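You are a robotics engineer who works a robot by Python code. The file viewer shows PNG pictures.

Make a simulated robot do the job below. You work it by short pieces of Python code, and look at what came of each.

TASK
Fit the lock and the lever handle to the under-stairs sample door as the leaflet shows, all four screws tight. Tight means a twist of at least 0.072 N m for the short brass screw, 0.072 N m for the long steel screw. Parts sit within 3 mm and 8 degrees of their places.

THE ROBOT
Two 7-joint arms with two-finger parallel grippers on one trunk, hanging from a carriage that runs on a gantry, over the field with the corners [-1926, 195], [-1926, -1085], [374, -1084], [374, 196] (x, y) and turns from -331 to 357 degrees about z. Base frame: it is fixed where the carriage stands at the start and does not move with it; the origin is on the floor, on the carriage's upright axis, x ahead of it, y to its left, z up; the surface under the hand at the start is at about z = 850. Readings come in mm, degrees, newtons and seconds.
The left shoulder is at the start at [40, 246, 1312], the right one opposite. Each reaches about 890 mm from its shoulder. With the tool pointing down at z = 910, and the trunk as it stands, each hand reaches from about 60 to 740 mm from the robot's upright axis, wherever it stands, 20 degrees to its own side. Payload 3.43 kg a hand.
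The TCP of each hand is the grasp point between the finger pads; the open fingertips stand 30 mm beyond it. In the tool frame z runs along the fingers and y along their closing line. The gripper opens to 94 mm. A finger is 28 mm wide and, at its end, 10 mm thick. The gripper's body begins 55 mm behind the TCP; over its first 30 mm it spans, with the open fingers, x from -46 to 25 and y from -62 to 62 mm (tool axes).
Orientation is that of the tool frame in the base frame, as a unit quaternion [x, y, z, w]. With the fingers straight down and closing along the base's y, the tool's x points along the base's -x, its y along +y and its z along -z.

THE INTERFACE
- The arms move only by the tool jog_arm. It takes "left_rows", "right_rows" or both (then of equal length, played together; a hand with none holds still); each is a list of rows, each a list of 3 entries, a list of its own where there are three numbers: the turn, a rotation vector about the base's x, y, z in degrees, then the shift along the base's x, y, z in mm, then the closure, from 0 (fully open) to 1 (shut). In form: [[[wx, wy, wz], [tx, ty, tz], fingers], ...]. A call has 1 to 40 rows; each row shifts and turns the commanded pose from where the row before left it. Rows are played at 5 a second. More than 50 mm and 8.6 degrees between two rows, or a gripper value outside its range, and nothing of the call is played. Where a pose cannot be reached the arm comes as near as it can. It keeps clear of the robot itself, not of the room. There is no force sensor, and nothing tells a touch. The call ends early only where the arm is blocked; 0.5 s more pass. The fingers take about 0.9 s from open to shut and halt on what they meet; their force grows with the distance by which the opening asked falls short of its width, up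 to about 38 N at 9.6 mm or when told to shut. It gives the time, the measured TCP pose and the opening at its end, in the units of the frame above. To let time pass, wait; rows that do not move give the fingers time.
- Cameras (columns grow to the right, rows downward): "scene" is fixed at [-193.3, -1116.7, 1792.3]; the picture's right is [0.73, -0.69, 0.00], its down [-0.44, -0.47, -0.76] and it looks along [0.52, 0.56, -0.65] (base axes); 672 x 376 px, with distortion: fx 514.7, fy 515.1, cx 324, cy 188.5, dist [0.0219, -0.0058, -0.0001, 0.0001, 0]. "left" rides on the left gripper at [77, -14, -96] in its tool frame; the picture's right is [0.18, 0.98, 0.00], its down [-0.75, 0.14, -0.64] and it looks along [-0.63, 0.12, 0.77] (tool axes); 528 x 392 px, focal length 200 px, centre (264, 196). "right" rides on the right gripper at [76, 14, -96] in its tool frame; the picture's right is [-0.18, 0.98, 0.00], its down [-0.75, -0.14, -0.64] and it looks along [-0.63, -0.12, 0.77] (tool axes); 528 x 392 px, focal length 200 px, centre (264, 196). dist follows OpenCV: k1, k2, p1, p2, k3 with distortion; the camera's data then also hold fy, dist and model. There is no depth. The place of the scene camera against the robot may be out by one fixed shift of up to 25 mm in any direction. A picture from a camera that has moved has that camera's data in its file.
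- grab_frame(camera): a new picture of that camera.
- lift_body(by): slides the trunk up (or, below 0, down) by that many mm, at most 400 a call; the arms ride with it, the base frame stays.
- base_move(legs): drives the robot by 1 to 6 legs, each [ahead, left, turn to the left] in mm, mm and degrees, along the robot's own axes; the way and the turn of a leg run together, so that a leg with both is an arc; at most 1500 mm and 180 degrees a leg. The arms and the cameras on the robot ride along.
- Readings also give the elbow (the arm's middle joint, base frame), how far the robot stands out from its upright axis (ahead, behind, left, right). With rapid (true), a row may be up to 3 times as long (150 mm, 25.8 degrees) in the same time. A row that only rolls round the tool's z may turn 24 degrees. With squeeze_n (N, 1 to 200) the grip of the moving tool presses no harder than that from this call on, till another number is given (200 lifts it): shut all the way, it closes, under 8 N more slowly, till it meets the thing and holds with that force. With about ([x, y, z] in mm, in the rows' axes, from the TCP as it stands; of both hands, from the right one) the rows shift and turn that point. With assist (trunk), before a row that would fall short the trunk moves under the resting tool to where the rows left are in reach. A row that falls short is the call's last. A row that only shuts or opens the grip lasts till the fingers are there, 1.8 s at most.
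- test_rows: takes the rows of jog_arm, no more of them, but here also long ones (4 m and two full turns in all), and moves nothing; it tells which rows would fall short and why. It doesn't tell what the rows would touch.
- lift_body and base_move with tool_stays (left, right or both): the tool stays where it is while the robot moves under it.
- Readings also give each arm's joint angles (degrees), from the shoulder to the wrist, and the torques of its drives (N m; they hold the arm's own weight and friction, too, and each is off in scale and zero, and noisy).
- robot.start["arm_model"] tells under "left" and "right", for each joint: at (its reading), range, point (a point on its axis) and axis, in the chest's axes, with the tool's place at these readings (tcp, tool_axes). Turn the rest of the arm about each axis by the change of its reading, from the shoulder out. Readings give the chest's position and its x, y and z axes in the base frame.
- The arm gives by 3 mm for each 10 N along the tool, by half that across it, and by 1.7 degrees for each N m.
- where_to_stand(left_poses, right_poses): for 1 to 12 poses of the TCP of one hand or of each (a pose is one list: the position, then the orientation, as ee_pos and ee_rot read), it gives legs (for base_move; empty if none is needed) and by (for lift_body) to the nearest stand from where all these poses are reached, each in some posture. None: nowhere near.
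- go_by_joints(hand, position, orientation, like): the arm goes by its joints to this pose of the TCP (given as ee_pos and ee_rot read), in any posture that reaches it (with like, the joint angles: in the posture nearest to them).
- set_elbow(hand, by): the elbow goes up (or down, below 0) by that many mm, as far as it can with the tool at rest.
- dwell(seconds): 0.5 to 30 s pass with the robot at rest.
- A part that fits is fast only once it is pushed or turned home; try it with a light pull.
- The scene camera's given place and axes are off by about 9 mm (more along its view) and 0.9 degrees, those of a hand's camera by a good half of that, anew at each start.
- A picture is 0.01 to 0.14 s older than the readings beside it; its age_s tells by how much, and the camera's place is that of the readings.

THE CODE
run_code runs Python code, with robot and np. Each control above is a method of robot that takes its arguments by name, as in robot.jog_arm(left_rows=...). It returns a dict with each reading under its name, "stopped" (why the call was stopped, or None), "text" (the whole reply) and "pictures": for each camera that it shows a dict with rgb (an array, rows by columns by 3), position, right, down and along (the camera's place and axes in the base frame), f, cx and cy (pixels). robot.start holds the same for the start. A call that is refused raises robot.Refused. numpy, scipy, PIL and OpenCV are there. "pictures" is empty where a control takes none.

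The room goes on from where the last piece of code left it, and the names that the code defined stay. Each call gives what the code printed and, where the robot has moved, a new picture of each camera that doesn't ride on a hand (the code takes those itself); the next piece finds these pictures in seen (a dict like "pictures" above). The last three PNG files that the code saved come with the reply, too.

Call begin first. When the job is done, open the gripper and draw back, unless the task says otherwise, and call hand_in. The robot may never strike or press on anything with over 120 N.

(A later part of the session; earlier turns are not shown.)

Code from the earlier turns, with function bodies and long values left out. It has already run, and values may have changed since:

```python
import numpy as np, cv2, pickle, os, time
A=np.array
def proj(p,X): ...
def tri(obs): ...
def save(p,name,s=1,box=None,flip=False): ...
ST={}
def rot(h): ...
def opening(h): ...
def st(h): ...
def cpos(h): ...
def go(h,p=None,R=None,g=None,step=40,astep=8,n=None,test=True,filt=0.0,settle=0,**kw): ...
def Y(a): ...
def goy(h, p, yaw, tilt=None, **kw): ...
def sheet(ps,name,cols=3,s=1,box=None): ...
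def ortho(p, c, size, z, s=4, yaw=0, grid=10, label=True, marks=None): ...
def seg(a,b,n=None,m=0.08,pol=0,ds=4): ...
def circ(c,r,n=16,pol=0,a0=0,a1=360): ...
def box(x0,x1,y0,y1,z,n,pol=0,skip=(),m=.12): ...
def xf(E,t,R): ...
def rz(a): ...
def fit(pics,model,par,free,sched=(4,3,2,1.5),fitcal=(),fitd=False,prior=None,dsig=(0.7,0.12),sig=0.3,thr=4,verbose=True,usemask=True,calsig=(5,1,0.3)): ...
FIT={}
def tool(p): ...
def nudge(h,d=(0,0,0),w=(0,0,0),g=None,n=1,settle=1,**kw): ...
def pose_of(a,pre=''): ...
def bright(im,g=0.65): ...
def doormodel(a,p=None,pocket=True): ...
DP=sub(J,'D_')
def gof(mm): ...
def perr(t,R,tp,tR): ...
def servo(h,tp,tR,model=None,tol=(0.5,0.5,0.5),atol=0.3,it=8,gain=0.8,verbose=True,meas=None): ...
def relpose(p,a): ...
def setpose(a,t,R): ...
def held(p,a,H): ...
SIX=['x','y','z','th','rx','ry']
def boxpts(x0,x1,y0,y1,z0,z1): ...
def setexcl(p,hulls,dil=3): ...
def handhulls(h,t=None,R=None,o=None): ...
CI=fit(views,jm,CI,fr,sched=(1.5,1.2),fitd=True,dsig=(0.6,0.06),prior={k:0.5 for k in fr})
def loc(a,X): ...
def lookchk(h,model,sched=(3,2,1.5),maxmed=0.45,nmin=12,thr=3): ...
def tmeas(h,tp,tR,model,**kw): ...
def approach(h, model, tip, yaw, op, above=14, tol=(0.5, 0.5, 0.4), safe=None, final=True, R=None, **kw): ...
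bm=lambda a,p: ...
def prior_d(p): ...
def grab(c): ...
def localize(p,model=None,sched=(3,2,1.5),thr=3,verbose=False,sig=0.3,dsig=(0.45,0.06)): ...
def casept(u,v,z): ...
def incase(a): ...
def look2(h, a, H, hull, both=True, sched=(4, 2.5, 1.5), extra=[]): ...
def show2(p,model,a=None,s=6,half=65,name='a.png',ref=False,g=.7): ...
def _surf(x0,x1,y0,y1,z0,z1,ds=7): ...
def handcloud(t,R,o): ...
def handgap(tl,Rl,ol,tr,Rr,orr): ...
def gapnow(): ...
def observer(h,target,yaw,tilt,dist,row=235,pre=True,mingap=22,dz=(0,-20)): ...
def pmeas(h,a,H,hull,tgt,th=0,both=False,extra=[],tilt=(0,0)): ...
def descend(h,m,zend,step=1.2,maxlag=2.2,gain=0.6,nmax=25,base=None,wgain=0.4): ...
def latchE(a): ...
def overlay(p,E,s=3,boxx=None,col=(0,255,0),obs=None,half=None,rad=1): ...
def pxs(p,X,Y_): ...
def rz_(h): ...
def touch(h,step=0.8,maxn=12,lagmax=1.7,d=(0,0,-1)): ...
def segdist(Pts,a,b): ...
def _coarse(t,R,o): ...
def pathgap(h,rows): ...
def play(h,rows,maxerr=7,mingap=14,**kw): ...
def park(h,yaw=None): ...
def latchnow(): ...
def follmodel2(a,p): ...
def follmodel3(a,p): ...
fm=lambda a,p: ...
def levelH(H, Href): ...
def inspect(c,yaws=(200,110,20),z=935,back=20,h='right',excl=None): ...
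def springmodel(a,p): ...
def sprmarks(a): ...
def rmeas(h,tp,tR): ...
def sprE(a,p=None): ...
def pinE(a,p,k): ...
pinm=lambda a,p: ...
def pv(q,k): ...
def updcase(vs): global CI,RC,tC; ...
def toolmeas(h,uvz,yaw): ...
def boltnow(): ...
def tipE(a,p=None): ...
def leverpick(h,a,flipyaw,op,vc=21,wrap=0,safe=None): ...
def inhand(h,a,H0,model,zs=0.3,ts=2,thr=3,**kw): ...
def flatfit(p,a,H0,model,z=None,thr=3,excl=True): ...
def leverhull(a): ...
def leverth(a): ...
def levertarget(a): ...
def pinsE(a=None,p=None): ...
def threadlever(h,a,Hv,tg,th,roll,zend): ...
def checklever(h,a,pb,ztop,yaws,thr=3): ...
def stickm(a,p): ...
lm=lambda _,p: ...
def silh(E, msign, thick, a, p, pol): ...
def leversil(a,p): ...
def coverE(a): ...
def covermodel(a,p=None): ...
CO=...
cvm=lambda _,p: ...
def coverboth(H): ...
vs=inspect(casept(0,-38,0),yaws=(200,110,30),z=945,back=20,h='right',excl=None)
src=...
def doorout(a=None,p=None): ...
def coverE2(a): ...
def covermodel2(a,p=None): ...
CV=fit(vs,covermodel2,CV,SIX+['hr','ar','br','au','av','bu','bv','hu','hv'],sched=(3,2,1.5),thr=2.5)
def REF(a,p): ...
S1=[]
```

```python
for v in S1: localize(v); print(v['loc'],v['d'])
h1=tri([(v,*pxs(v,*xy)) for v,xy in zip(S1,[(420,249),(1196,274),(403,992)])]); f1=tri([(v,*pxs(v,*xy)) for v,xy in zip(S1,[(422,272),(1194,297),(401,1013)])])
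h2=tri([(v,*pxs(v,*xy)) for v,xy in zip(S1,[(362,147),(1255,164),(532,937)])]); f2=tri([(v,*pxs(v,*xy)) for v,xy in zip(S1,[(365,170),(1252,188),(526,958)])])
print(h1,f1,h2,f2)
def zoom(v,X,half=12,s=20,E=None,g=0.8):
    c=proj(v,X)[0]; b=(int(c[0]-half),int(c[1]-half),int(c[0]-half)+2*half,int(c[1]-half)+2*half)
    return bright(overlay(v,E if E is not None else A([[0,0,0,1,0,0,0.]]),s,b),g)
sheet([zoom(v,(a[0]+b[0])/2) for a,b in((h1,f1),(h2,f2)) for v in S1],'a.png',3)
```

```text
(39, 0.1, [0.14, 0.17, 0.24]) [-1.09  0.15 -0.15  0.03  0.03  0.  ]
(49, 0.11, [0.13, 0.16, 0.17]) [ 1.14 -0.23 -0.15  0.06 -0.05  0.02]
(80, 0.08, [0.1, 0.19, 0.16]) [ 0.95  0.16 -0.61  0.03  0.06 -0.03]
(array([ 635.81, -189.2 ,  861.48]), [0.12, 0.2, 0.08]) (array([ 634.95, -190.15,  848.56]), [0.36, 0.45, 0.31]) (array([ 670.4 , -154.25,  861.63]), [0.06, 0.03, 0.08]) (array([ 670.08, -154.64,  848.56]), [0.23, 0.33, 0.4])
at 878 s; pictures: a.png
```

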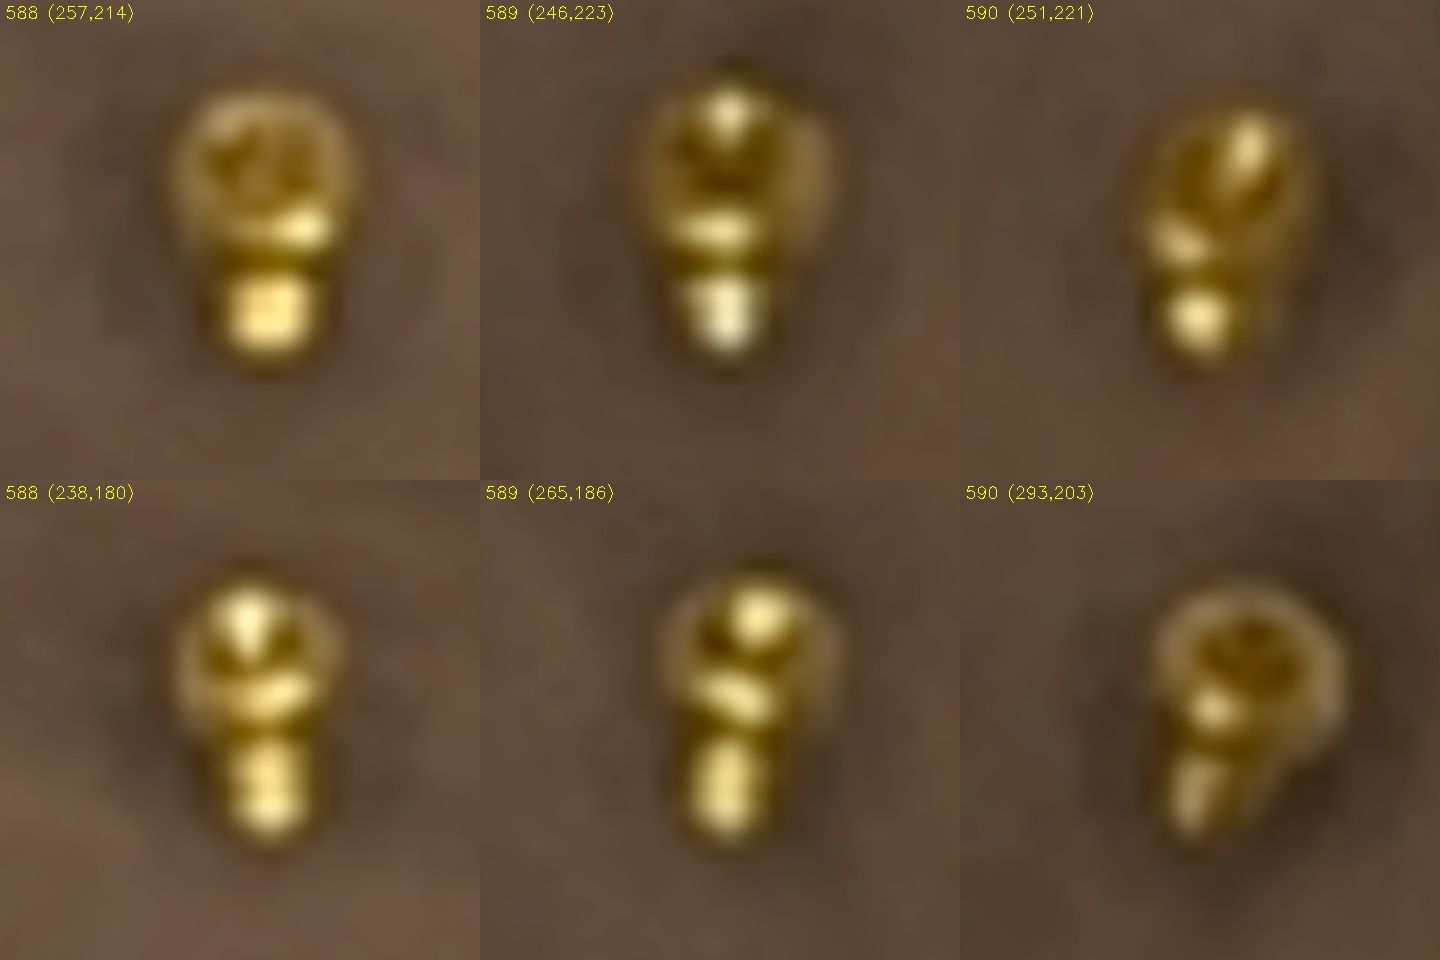

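```python
src='''
def revE(items,a,p):
    t,R=pose_of(a); c=R.T@(A(p['position'])-t); phi=np.degrees(np.arctan2(c[1],c[0])); d=np.hypot(c[0],c[1]); E=[]
    for it in items:
        if it[0] in('far','near'):
            _,r,z,span,n=it; m=phi+(180 if it[0]=='far' else 0); E.append(circ([0,0,z],r,n,pol=a.get('pol',0),a0=m-span,a1=m+span))
        elif it[0]=='all': E.append(circ([0,0,it[2]],it[1],it[3],pol=it[4] if len(it)>4 else a.get('pol',0)))
        else:
            _,r0,z0,r1,z1,n=it; al=np.degrees(np.arccos(min(1,(r0+r1)/2/d)))
            for s in(1,-1):
                u=A([np.cos(np.radians(phi+s*al)),np.sin(np.radians(phi+s*al)),0]); P0=u*r0+[0,0,z0]; P1=u*r1+[0,0,z1]   # z0<z1
                E.append(seg(P0,P1,n,m=0.1,pol=a.get('pol',0)) if s==1 else seg(P1,P0,n,m=0.1,pol=a.get('pol',0)))
    return xf(np.vstack(E),t,R)
def screwmodel(a,p):
    # origin: tip
    L=a['L'];R_=a['R'];r=a['r']
    it=[('near',r,0.3,75,4),('side',r,0.3,r,max(1.5,L-a.get('hide',5)),a.get('ns',3))]
    if a.get('head',1): it+=[('side',R_,L,R_,L+a['k']-0.8,2),('far',R_-0.3,L+a['k']-0.6,75,6)]
    return revE(it,a,p)
def feat(p,kind):
    im=np.asarray(p['rgb'],np.float32)
    if kind is None: p['fl']=im; return p
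    if kind=='yellow':
        f=(im[...,1]-im[...,2])/(im.sum(2)/3+25)*200
    p['fl']=np.repeat(f[...,None],3,2).astype(np.float32); return p
def zoom(v,X,half=12,s=20,E=None,g=0.8,rad=1):
    c=proj(v,X)[0]; b=(int(c[0]-half),int(c[1]-half),int(c[0]-half)+2*half,int(c[1]-half)+2*half)
    return bright(overlay(v,E if E is not None else A([[0,0,0,1,0,0,0.]]),s,b,rad=rad),g)
'''
open('lib26.py','w').write(src); exec(src)
SB=[]
for h_ in (h1,h2):
    a=dict(x=h_[0][0],y=h_[0][1],z=850,th=0,rx=0,ry=0,L=8,R=4.25,r=2.5,k=3.5,pol=0)
    for v in S1: v.pop('excl',None); v['fl']=np.asarray(v['rgb'],np.float32)
    a=fit(S1,screwmodel,a,['x','y','L','R','r','z'],sched=(1.5,1.2),thr=3,prior=dict(z=0.3))
    SB.append(a)
ims=[zoom(v,loc(a,[0,0,6]),E=screwmodel(a,v),rad=2) for a in SB for v in S1]
sheet(ims,'a.png',3)
v=feat(S1[0],'yellow'); save(np.clip(v['fl'][170:250,230:300]*1.2,0,255),'b.png',8); feat(v,None)
```

```text
n 54 med|r| 0.32 x=635.93(0.07) y=-189.40(0.10) L=9.94(0.37) R=4.12(0.09) r=2.38(0.10) z=849.88(0.24)
n 54 med|r| 0.21 x=670.54(0.09) y=-154.53(0.13) L=9.68(0.32) R=4.78(0.10) r=2.17(0.11) z=849.83(0.23)
at 878 s; pictures: a.png, b.png
```

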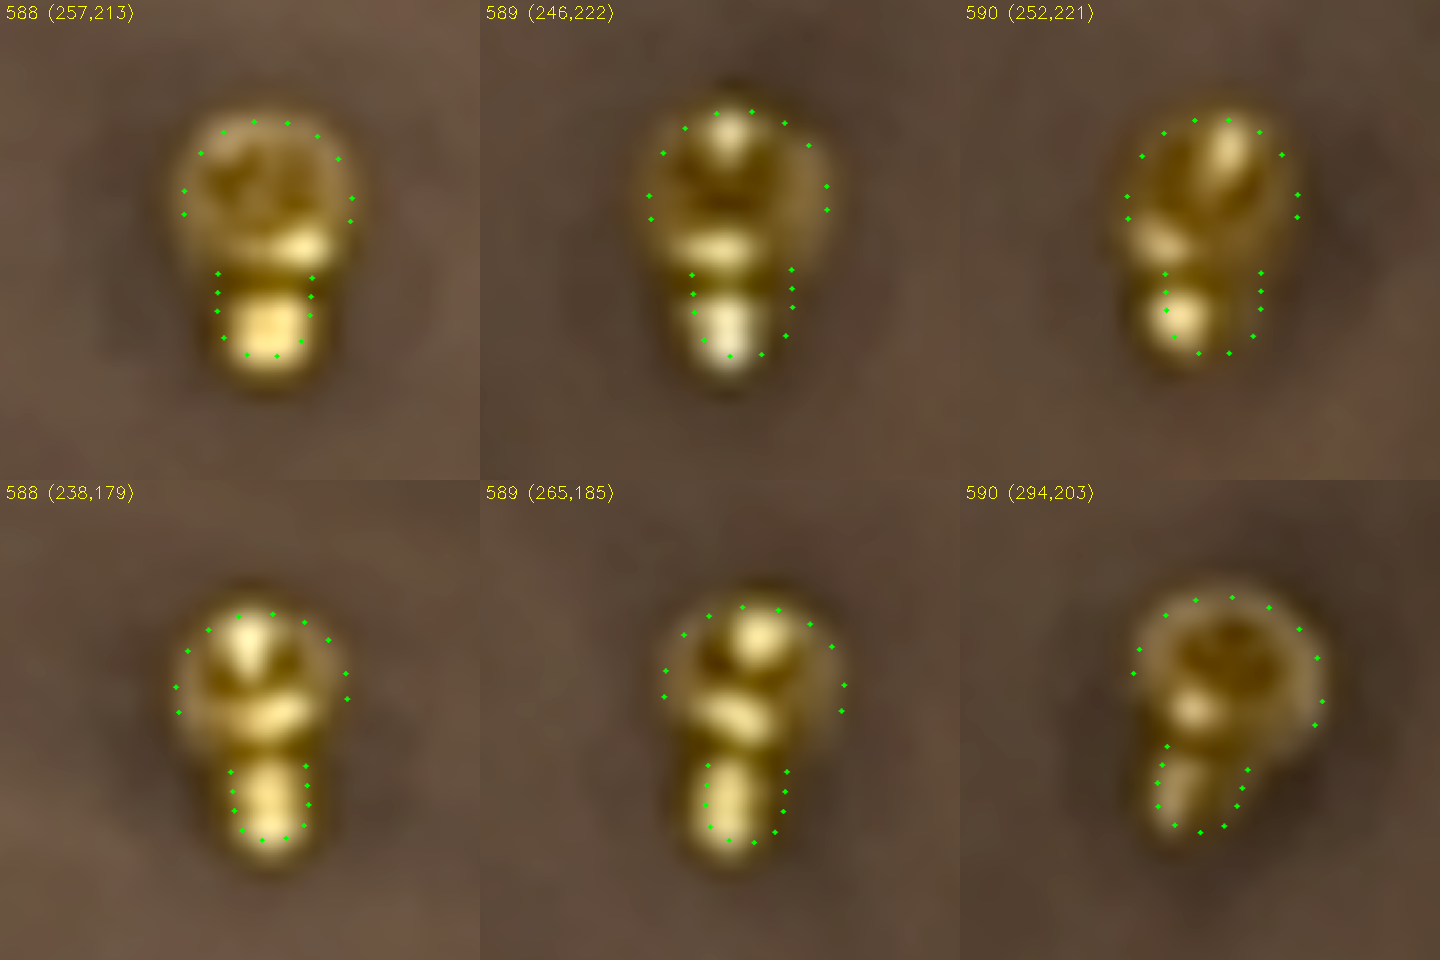

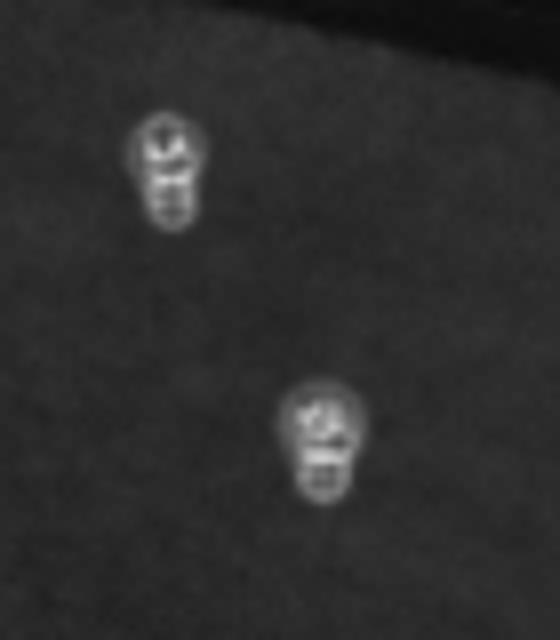

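```python
SB2=[]
for a in SB:
    for v in S1: feat(v,'yellow')
    a=fit(S1,screwmodel,dict(a,pol=1,L=10,R=4.5,r=2.5,z=850),['x','y','L','R','r','z'],sched=(1.5,1.2),thr=2,prior=dict(z=0.3))
    SB2.append(a)
for v in S1: feat(v,None)
src='''
def lookscrew(h,a,kind='yellow',ref=True):
    # door edges first, then the screw itself moves the camera sideways
    p=grab(h)
    if ref: setexcl(p,handhulls(h,*tool(p))[:4],2); localize(p); p.pop('excl'); l0=p['loc']; p['d0']=p['d'].copy()
    else: l0=None
    feat(p,kind); fit([p],lambda _,q:screwmodel(a,q),{},[],sched=(2.5,1.5,1.2),fitd=True,thr=2,verbose=False,dsig=(0.5,0.005),usemask=False); feat(p,None)
    p['loc']=(l0,FIT['n'],round(float(FIT['med']),2),(p['d']-p['d0'])[:3].round(2).tolist()); return p
def smeas(h,a,tp,tR,**kw):
    def m():
        p=lookscrew(h,a,**kw); t,R=tool(p); e,w=perr(t,R,tp,tR); return p,e,w
    return m
'''
open('lib27.py','w').write(src); exec(src)
for a in SB2: a.update(L=10,R=4.6,r=2.5,z=850)
a=SB2[0]; yaw=110
tp=A([a['x'],a['y'],850+9.6+30])
goy('right',tp+[0,0,30],yaw,g=gof(22),filt=0.6,settle=1)
go('right',tp+[0,0,10],Y(yaw),settle=1)
p,e,w=servo('right',None,None,meas=smeas('right',a,tp+[0,0,10],Y(yaw)),tol=(0.6,0.6,0.8),atol=0.5,verbose=2)
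sheet([zoom(p,loc(a,[0,0,8]),45,8,E=screwmodel(a,p))],'a.png',1)
```

```text
n 40 med|r| 0.33 x=635.76(0.10) y=-189.43(0.12) L=11.07(0.42) R=4.97(0.10) r=2.45(0.13) z=849.86(0.27)
n 50 med|r| 0.26 x=669.50(0.10) y=-154.99(0.14) L=10.77(0.39) R=3.43(0.13) r=3.06(0.09) z=849.67(0.22)
servo 0 e [-0.47 -1.74  1.08] w [ 0.31 -0.08 -0.27] ((49, 0.21, [0.11, 0.17, 0.19]), 18, 0.32, [0.94, 0.94, 0.42]) id 591
servo 1 e [-0.54 -0.37 -0.13] w [-0.33 -0.05  0.14] ((53, 0.14, [0.11, 0.16, 0.19]), 18, 0.22, [0.99, 0.86, 0.51]) id 592
at 881 s; pictures: scene, a.png
```

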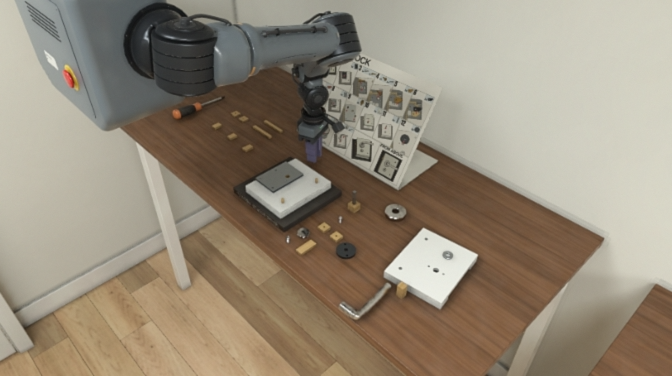

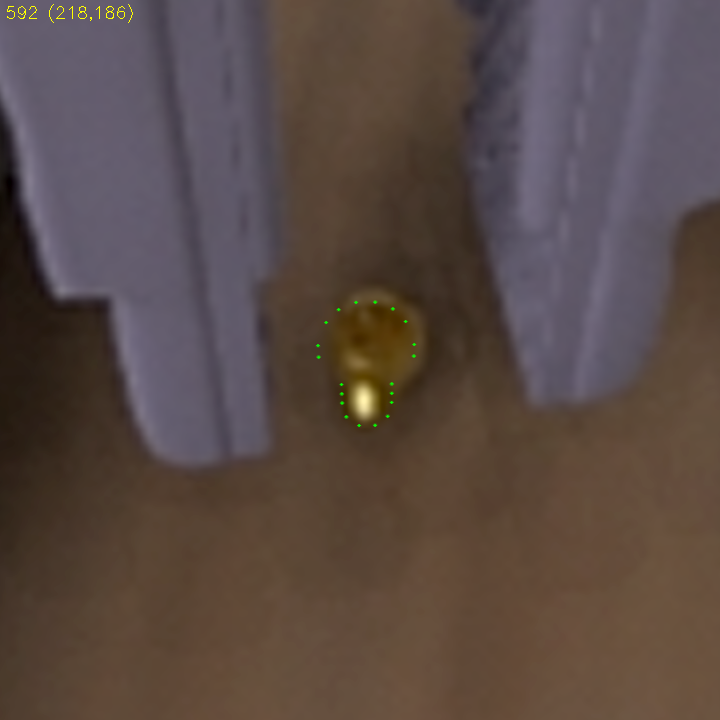

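```python
def lookdoor(h,extra=[]):
    p=grab(h); setexcl(p,handhulls(h,*tool(p))[:4]+extra,2); localize(p); p.pop('excl'); return p
p=lookdoor('right'); print(p['loc'],p['d'])
a=dict(SB[0],L=10,R=4.6,r=2.5,z=850,k=3.7,pol=0)
headm=lambda a,p: revE([('side',a['R'],a['L'],a['R'],a['L']+a['k']-0.8,3),('far',a['R']-0.2,a['L']+a['k']-0.7,85,8)],dict(a,pol=1),p)
a2=fit(S1+[p],headm,a,['x','y','L','R'],sched=(1.5,1.2),thr=2,usemask=False)
sheet([zoom(v,loc(a2,[0,0,8]),14,16,E=screwmodel(a2,v),rad=2,g=0.6) for v in S1+[p]],'a.png',4)
print(tool(p)[0],tp)
```

```text
(53, 0.15, [0.11, 0.16, 0.19]) [-0.42 -1.35 -0.82  0.06 -0.04  0.06]
n 53 med|r| 0.19 x=635.85(0.06) y=-189.21(0.09) L=9.87(0.23) R=4.24(0.06)
[ 635.31 -189.92  899.22] [ 635.76 -189.43  889.6 ]
at 881 s; pictures: a.png
```

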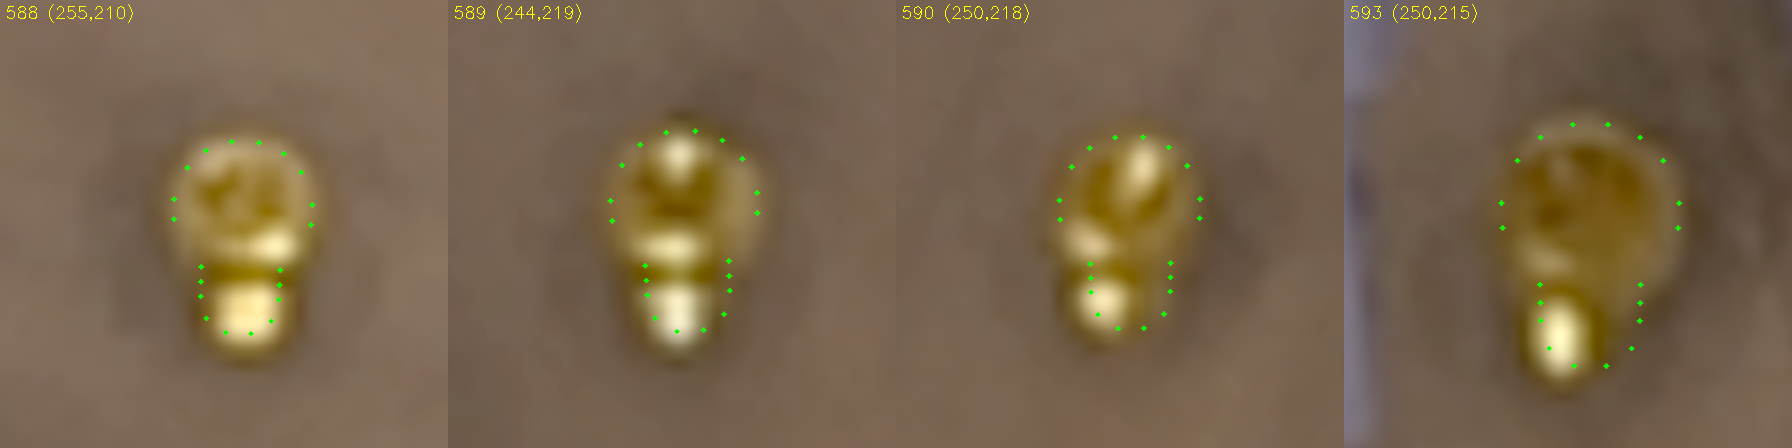

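```python
src='''
def dmeas(h,tp,tR,extra=[]):
    def m():
        p=lookdoor(h,extra); t,R=tool(p); e,w=perr(t,R,tp,tR); return p,e,w
    return m
'''
exec(src)
SC=dict(a2,L=8.5,k=4.8,R=4.25,r=2.5)
tp=A([SC['x'],SC['y'],850+8.8+30])
nudge('right',tp+[0,0,0.5]-tool(p)[0],n=3)
p,e,w=servo('right',None,None,meas=dmeas('right',tp,Y(110)),tol=(0.4,0.4,0.5),atol=0.35,verbose=2,it=10)
p0=p
nudge('right',g=gof(12),settle=1)
p1=lookdoor('right'); print(opening('right'),tool(p1)[0])
sheet([zoom(v,loc(SC,[0,0,8]),35,10,E=screwmodel(SC,v),g=0.6) for v in (p0,p1)],'a.png',2)
```

```text
servo 0 e [-0.23  0.55 -1.39] w [-0.23  0.02  0.11] (40, 0.15, [0.11, 0.19, 0.2]) id 594
servo 1 e [-0.52 -0.78  0.11] w [-0.16 -0.06  0.09] (35, 0.13, [0.16, 0.25, 0.22]) id 595
servo 2 e [-0.64  0.73 -0.8 ] w [-0.28  0.01  0.18] (39, 0.14, [0.11, 0.19, 0.19]) id 596
servo 3 e [ 1.67  1.56 -1.04] w [ 0.34 -0.08 -0.28] (22, 0.11, [0.29, 0.27, 0.26]) id 597
servo 4 e [-1.6   0.62 -0.61] w [ 0.39 -0.15 -0.15] (27, 0.85, [0.3, 0.29, 0.27]) id 598
servo 5 e [-0.22 -1.96  0.45] w [-0.04  0.28  0.3 ] (35, 0.13, [0.16, 0.24, 0.21]) id 599
servo 6 e [0.59 0.06 0.31] w [-0.38  0.06 -0.08] (37, 0.15, [0.12, 0.19, 0.2]) id 600
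servo 7 e [-0.83  0.32  0.24] w [-0.05 -0.25 -0.07] (37, 0.15, [0.12, 0.19, 0.2]) id 601
servo 8 e [ 0.08 -0.73  0.24] w [ 0.29  0.05 -0.  ] (37, 0.13, [0.12, 0.19, 0.19]) id 602
servo 9 e [0.28 0.26 0.38] w [ 0.02  0.38 -0.1 ] (37, 0.12, [0.12, 0.2, 0.2]) id 603
11.6 [ 635.68 -190.05  888.32]
at 889 s; pictures: scene, a.png
```

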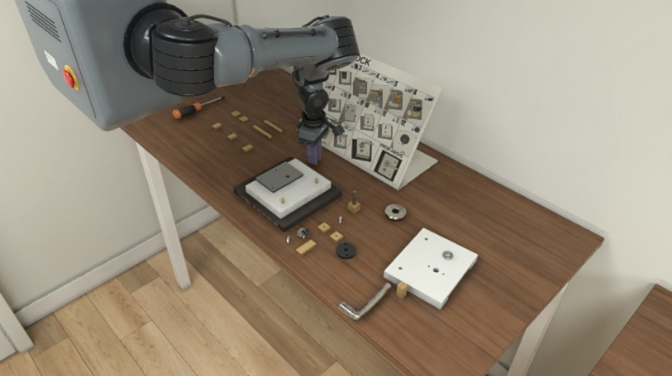

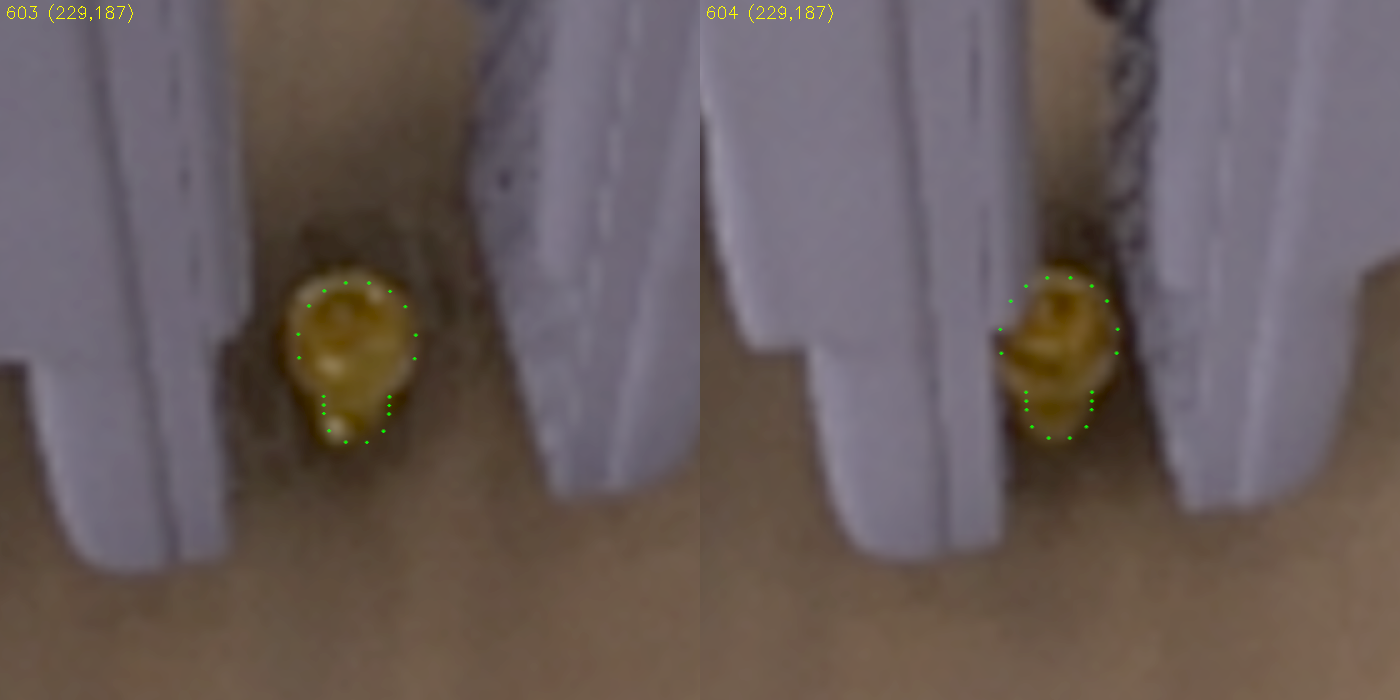

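```python
nudge('right',g=1,settle=2,squeeze_n=20)
p2=lookdoor('right'); print(opening('right'),tool(p2)[0],p2['loc'])
HS=relpose(p2,SC); print(HS[0])
nudge('right',[0,0,25],n=4)
p3=grab('right'); print(opening('right'))
go('right',[cpos('right')[0],cpos('right')[1],960],step=20)
sheet([zoom(v,loc(held(v,SC,HS),[0,0,8]),35,10,E=screwmodel(held(v,SC,HS),v),g=0.6) for v in (p2,p3)],'a.png',2)
```

```text
7.9 [ 635.67 -190.08  888.27] (38, 0.12, [0.12, 0.2, 0.2])
[-0.53 -0.39 38.28]
7.9
at 892 s; pictures: scene, a.png
```

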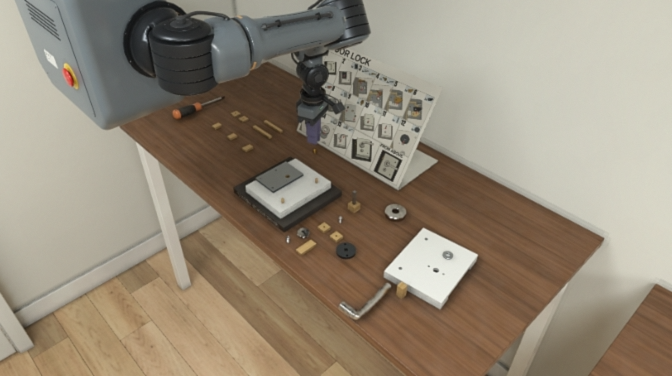

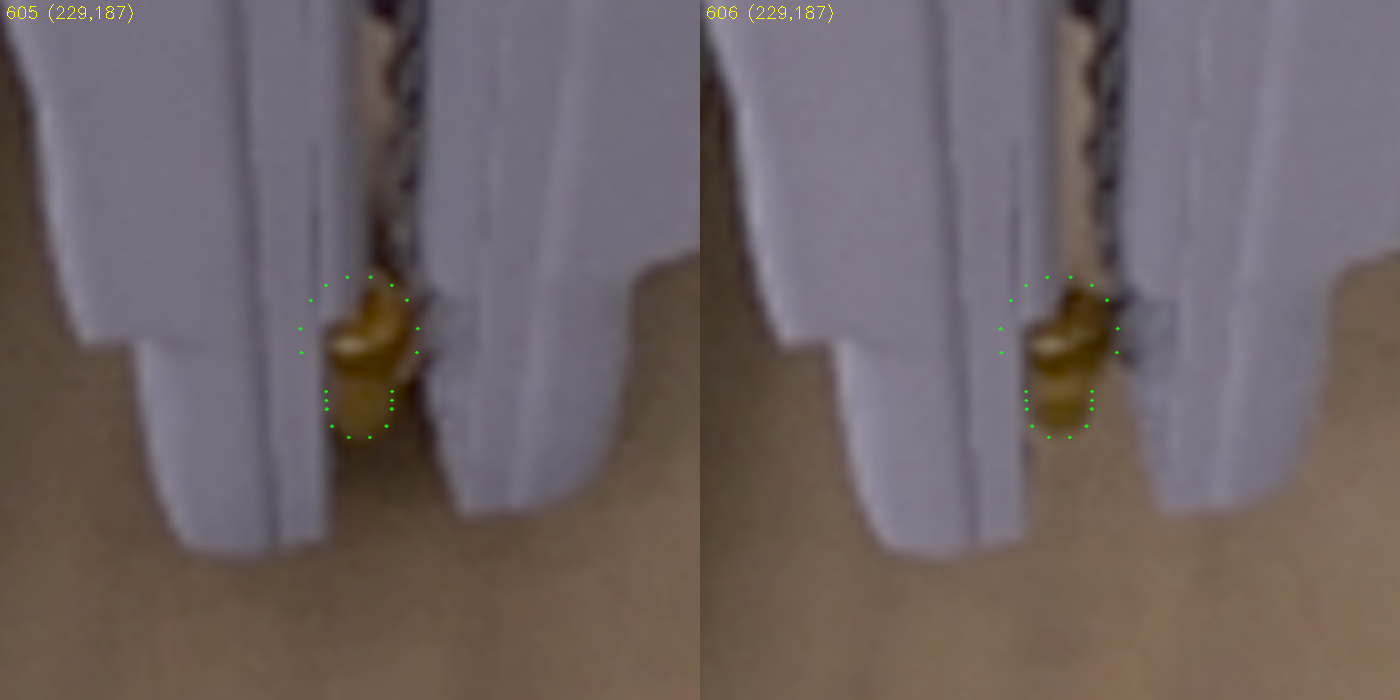

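```python
HA=loc(CV,[7.9,-12.2,0]); HB=loc(CV,[-46.15,-65.25,0]); print(HA,HB,casept(7.85,-12.27,0),casept(-46.33,-65.32,0))
HS=(A([-0.4,-0.25,38.3]),HS[1])
def screwtool(H,X,yaw): 
    R=Y(yaw); return A(X)-R.as_matrix()@H[0],R
yaw=200
tp,tR=screwtool(HS,HA+[0,0,3],yaw)
goy('right',tp+[0,0,20],yaw,filt=0.6,settle=1); st('right')
go('right',tp+[0,0,1],tR,step=10,settle=1)
p,e,w=servo('right',None,None,meas=dmeas('right',tp,tR),tol=(0.35,0.35,0.8),atol=0.4,verbose=2,it=10,gain=0.7)
t,R=tool(p); scr=setpose(SC,t+R@HS[0],np.eye(3))
E=np.vstack([screwmodel(scr,p),circ(HA,2.7,12)])
sheet([zoom(p,HA,28,14,E=E,g=0.7),zoom(p,HA,28,14,g=0.7)],'a.png',2)
save(bright(overlay(p,REF({},p),2)),'b.png')
```

```text
[ 492.09 -189.35  900.03] [ 437.82 -242.18  899.55] [ 492.03 -189.34  897.76] [ 437.99 -242.53  897.8 ]
right pos [ 493.9 -190.2  963.2] yaw -159.7 z [-0.0, 0.002, -1.0] open 7.9 j [91.7, 9.5, -127.3, 108.9, -53.9, -9.5, -14.9] t 894.8
servo 0 e [ 0.4   0.82 -0.28] w [-0.06 -0.12 -0.06] (89, 0.06, [0.14, 0.12, 0.13]) id 607
servo 1 e [-0.59 -0.23  0.79] w [ 0.31  0.28 -0.1 ] (89, 0.08, [0.14, 0.12, 0.14]) id 608
servo 2 e [-0.7  -1.43 -0.37] w [-0.07 -0.12  0.42] (89, 0.09, [0.14, 0.12, 0.14]) id 609
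servo 3 e [-0.61  0.67 -0.29] w [-0.17 -0.07 -0.06] (89, 0.1, [0.14, 0.13, 0.13]) id 610
servo 4 e [ 0.28 -0.36 -0.14] w [ 0.23  0.28 -0.18] (89, 0.08, [0.14, 0.12, 0.14]) id 611
servo 5 e [-0.06  0.27 -0.23] w [-0.06 -0.13 -0.1 ] (89, 0.07, [0.14, 0.12, 0.14]) id 612
at 899 s; pictures: scene, a.png, b.png
```

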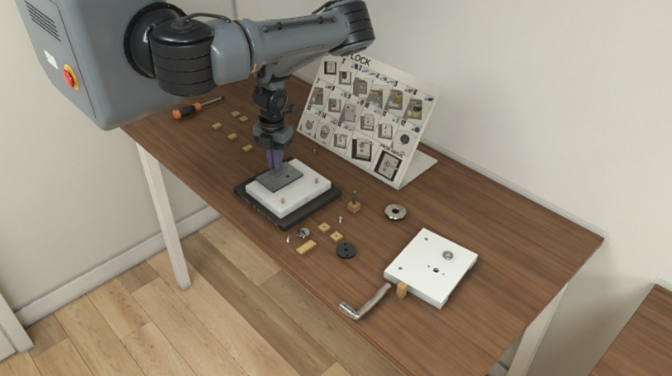

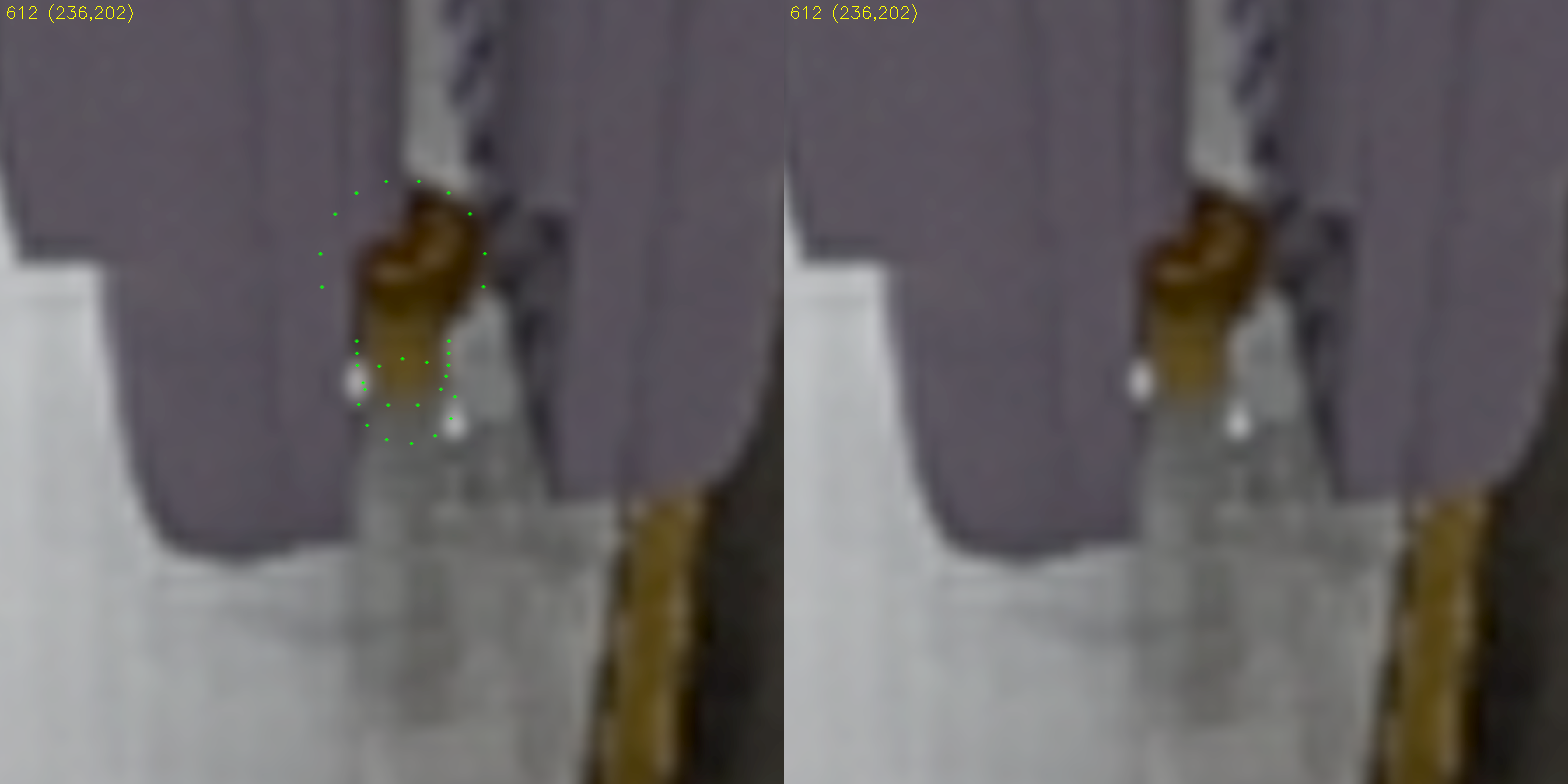

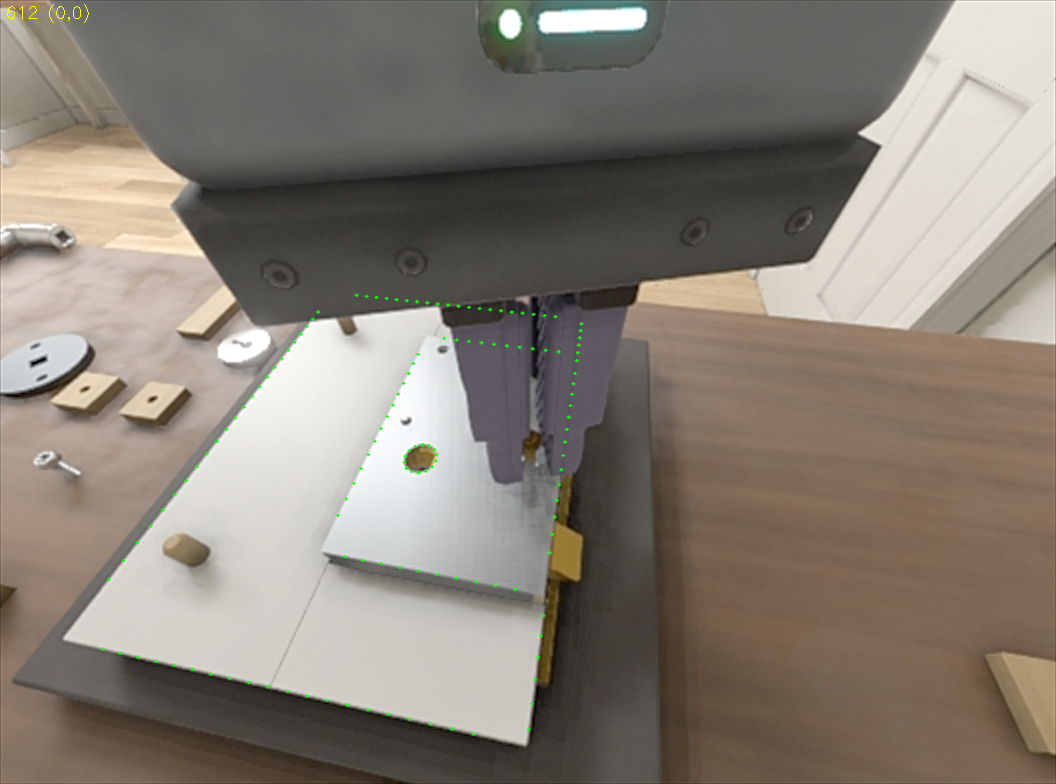

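```python
src='''
def tipmeas(h,H,X,extra=[]):
    # X: the point under which the held tip is to go; keeps the tool upright with its present yaw
    def m():
        p=lookdoor(h,extra); t,R=tool(p); tip=t+R@H[0]; z=R[:,2]
        w=np.degrees(np.cross(z,[0,0,-1])); e=A(X)-tip; p['z']=tip[2]-X[2]; p['tip']=tip-A(X)
        return p,e-np.cross(np.radians(w),tip-t),w
    return m
def descend2(h,m,zend,step=0.8,maxlag=1.7,gain=0.55,nmax=20,base=None,wgain=0.35):
    p,e,w=m(); off=[p['z']-cpos(h)[2]] if base is None else [base]
    for k in range(nmax):
        nudge(h,[gain*e[0],gain*e[1],-step],wgain*w)
        p,e,w=m(); o=p['z']-cpos(h)[2]; lag=o-np.median(off)
        print(k,p['id'],'tip',p['tip'],'w',w[:2],'lag %.1f'%lag,A(ST[h+'_joint torques'])[[0,2,3,4,6]],opening(h))
        if lag<0.8 and base is None: off.append(o)
        if lag>maxlag or p['z']<zend: break
    return p,lag,float(np.median(off))
'''
open('lib28.py','w').write(src); exec(src)
m=tipmeas('right',HS,HA)
p,lag,off=descend2('right',m,-6.5,nmax=14)
t,R=tool(p); scr=setpose(SC,t+R@HS[0],np.eye(3))
E=np.vstack([screwmodel(scr,p),circ(HA,2.7,12)])
sheet([zoom(p,HA,28,14,E=E,g=0.7),zoom(p,HA,28,14,g=0.7)],'a.png',2)
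```

```text
0 614 tip [-0.81  0.7   1.52] w [-0.12 -0.06] lag -0.9 [18.51  7.28  1.1  -0.16  0.02] 7.9
1 615 tip [-0.6   0.44  0.55] w [-0.08 -0.04] lag -0.6 [17.64  6.97  0.78 -0.03  0.02] 7.9
2 616 tip [ 0.22 -0.35  0.62] w [-0.15 -0.05] lag 0.7 [18.67  7.    0.51  0.01  0.01] 7.9
3 617 tip [-0.25  0.25 -0.68] w [-0.04 -0.08] lag -0.2 [17.87  7.35  0.98 -0.17  0.1 ] 7.9
4 618 tip [ 0.36 -0.3  -1.56] w [-0.1 -0.1] lag -0.1 [17.77  7.1   0.85  0.01  0.05] 7.9
5 619 tip [ 0.29 -0.28 -2.72] w [-0.07 -0.1 ] lag -0.4 [17.88  7.02  0.68 -0.1   0.05] 7.9
6 620 tip [ 0.16 -0.16 -4.06] w [0.28 0.31] lag -0.9 [18.07  6.98  0.73 -0.19  0.09] 7.9
7 621 tip [ 0.6   0.18 -4.73] w [0.26 0.29] lag -0.7 [18.57  7.13  0.95 -0.06  0.09] 7.9
8 622 tip [ 0.55  0.21 -5.62] w [-0.09 -0.1 ] lag -0.7 [17.87  6.99  0.76 -0.03  0.07] 7.9
9 623 tip [-0.24  0.3  -5.45] w [-0.19  0.05] lag 0.3 [16.7   6.75  2.4  -0.23  0.08] 7.9
10 624 tip [ 0.08  0.22 -6.63] w [-0.1   0.16] lag -0.2 [17.32  6.24  1.73 -0.32  0.03] 7.9
at 905 s; pictures: scene, a.png
```

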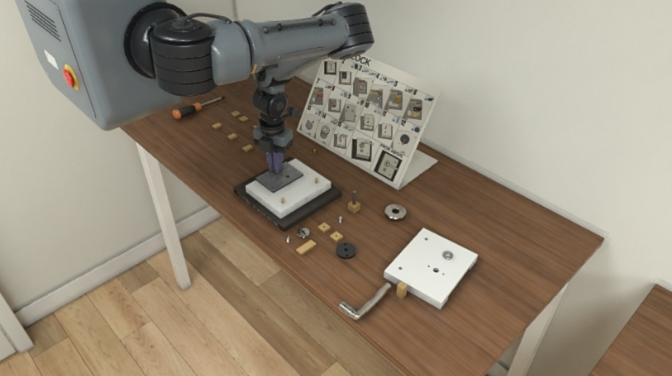

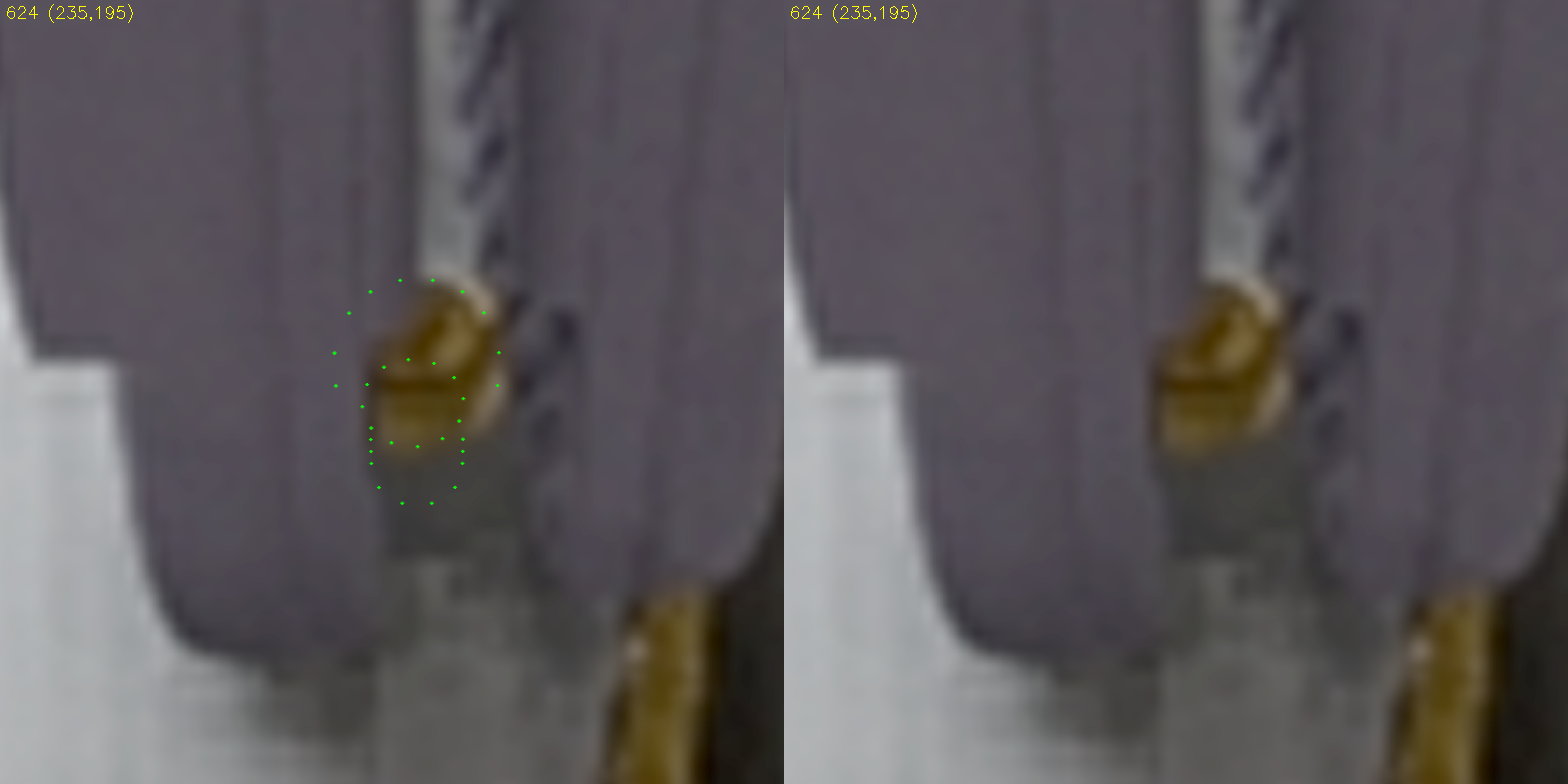

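```python
nudge('right',g=gof(20),settle=2,squeeze_n=200)
p1=lookdoor('right')
nudge('right',[0,0,15],n=2)
nudge('right',g=0.3,settle=1)
V=[]
for yaw in (200,110,30):
    b_=rz(yaw)@A([-12,0,0])
    goy('right',HA+b_+[0,0,44],yaw,g=0.3,filt=0.6,settle=1); V.append(lookdoor('right')); print(V[-1]['loc'])
s0=setpose(SC,HA+[0,0,-7],np.eye(3))
s1=fit(V,headm,dict(s0,pol=0),['x','y','z'],sched=(2,1.5,1.2),thr=2,usemask=False)
print(pose_of(s1)[0]-HA)
sheet([zoom(v,HA+[0,0,3],14,18,E=np.vstack([headm(s1,v)]),rad=2,g=0.7) for v in V]+[zoom(v,HA+[0,0,3],14,18,g=0.7) for v in V],'a.png',3)
```

```text
(84, 0.18, [0.13, 0.14, 0.15])
(87, 0.15, [0.15, 0.13, 0.08])
(95, 0.13, [0.13, 0.14, 0.1])
n 18 med|r| 0.36 x=493.16(0.12) y=-188.89(0.14) z=893.20(0.18)
[ 1.07  0.46 -6.83]
at 915 s; pictures: scene, a.png
```

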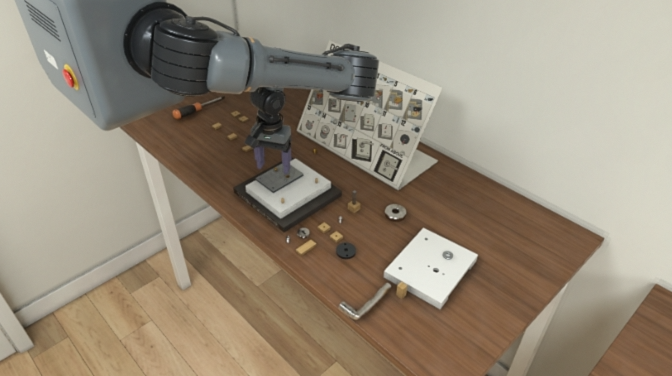

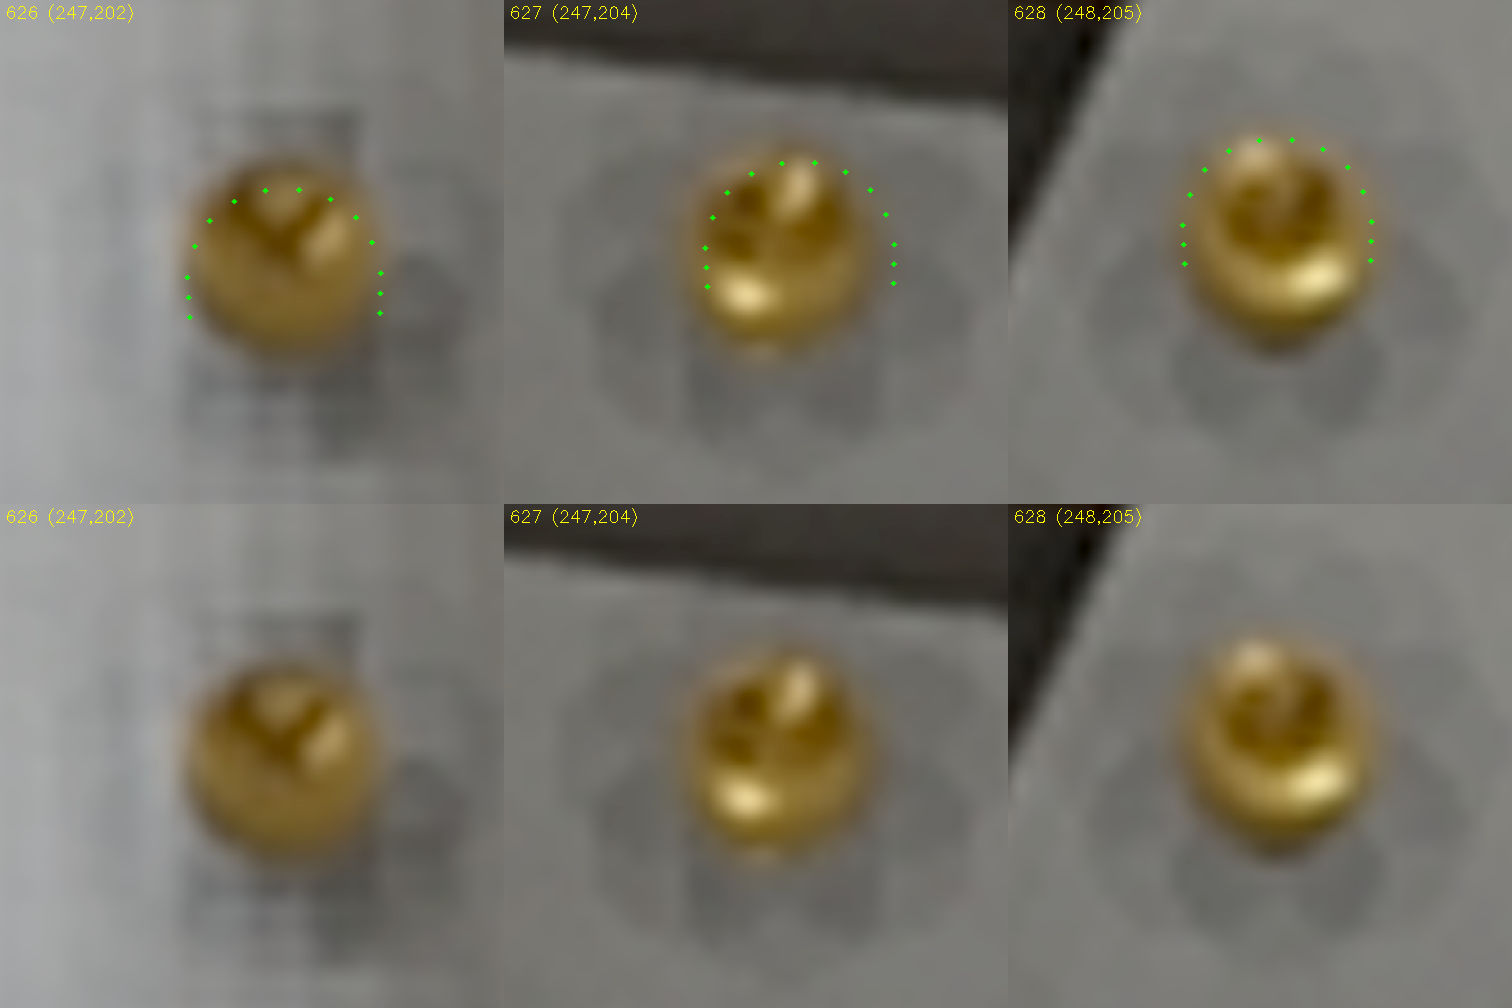

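```python
src='''
def feat(p,kind):
    im=np.asarray(p['rgb'],np.float32)
    if kind is None: p['fl']=im; return p
    if kind=='yellow': f=(im[...,1]-im[...,2])/(im.sum(2)/3+25)*200
    if kind=='sat': f=np.minimum((im[...,0]-im[...,2])/(im[...,0]+10),0.62)*200
    p['fl']=np.repeat(f[...,None],3,2).astype(np.float32); return p
def headmodel(a,p):
    # origin: middle of the head's underside
    return revE([('side',a['R'],0,a['R'],a['k'],1),('far',a['R'],a['k'],85,8),('near',a['R'],0,85,8)],a,p)
'''
open('lib29.py','w').write(src); exec(src)
for v in V: feat(v,'sat')
hd=dict(x=HA[0],y=HA[1],z=HA[2]+3,th=0,R=4.25,k=2.5,pol=1)
hd=fit(V,headmodel,hd,['x','y','z','R','k'],sched=(2,1.5,1.2),thr=2,usemask=False); print(pose_of(hd)[0]-HA)
ims=[zoom(dict(v,rgb=np.clip(v['fl']*2,0,255)),HA+[0,0,3],14,18,E=headmodel(hd,v),rad=2,g=1) for v in V]
for v in V: feat(v,None)
sheet(ims+[zoom(v,HA+[0,0,3],14,18,E=headmodel(hd,v),g=0.7,rad=2) for v in V],'a.png',3)
```

```text
n 54 med|r| 0.17 x=492.20(0.06) y=-189.13(0.06) z=903.23(0.21) R=4.23(0.08) k=2.97(0.36)
[0.11 0.22 3.2 ]
at 915 s; pictures: a.png
```

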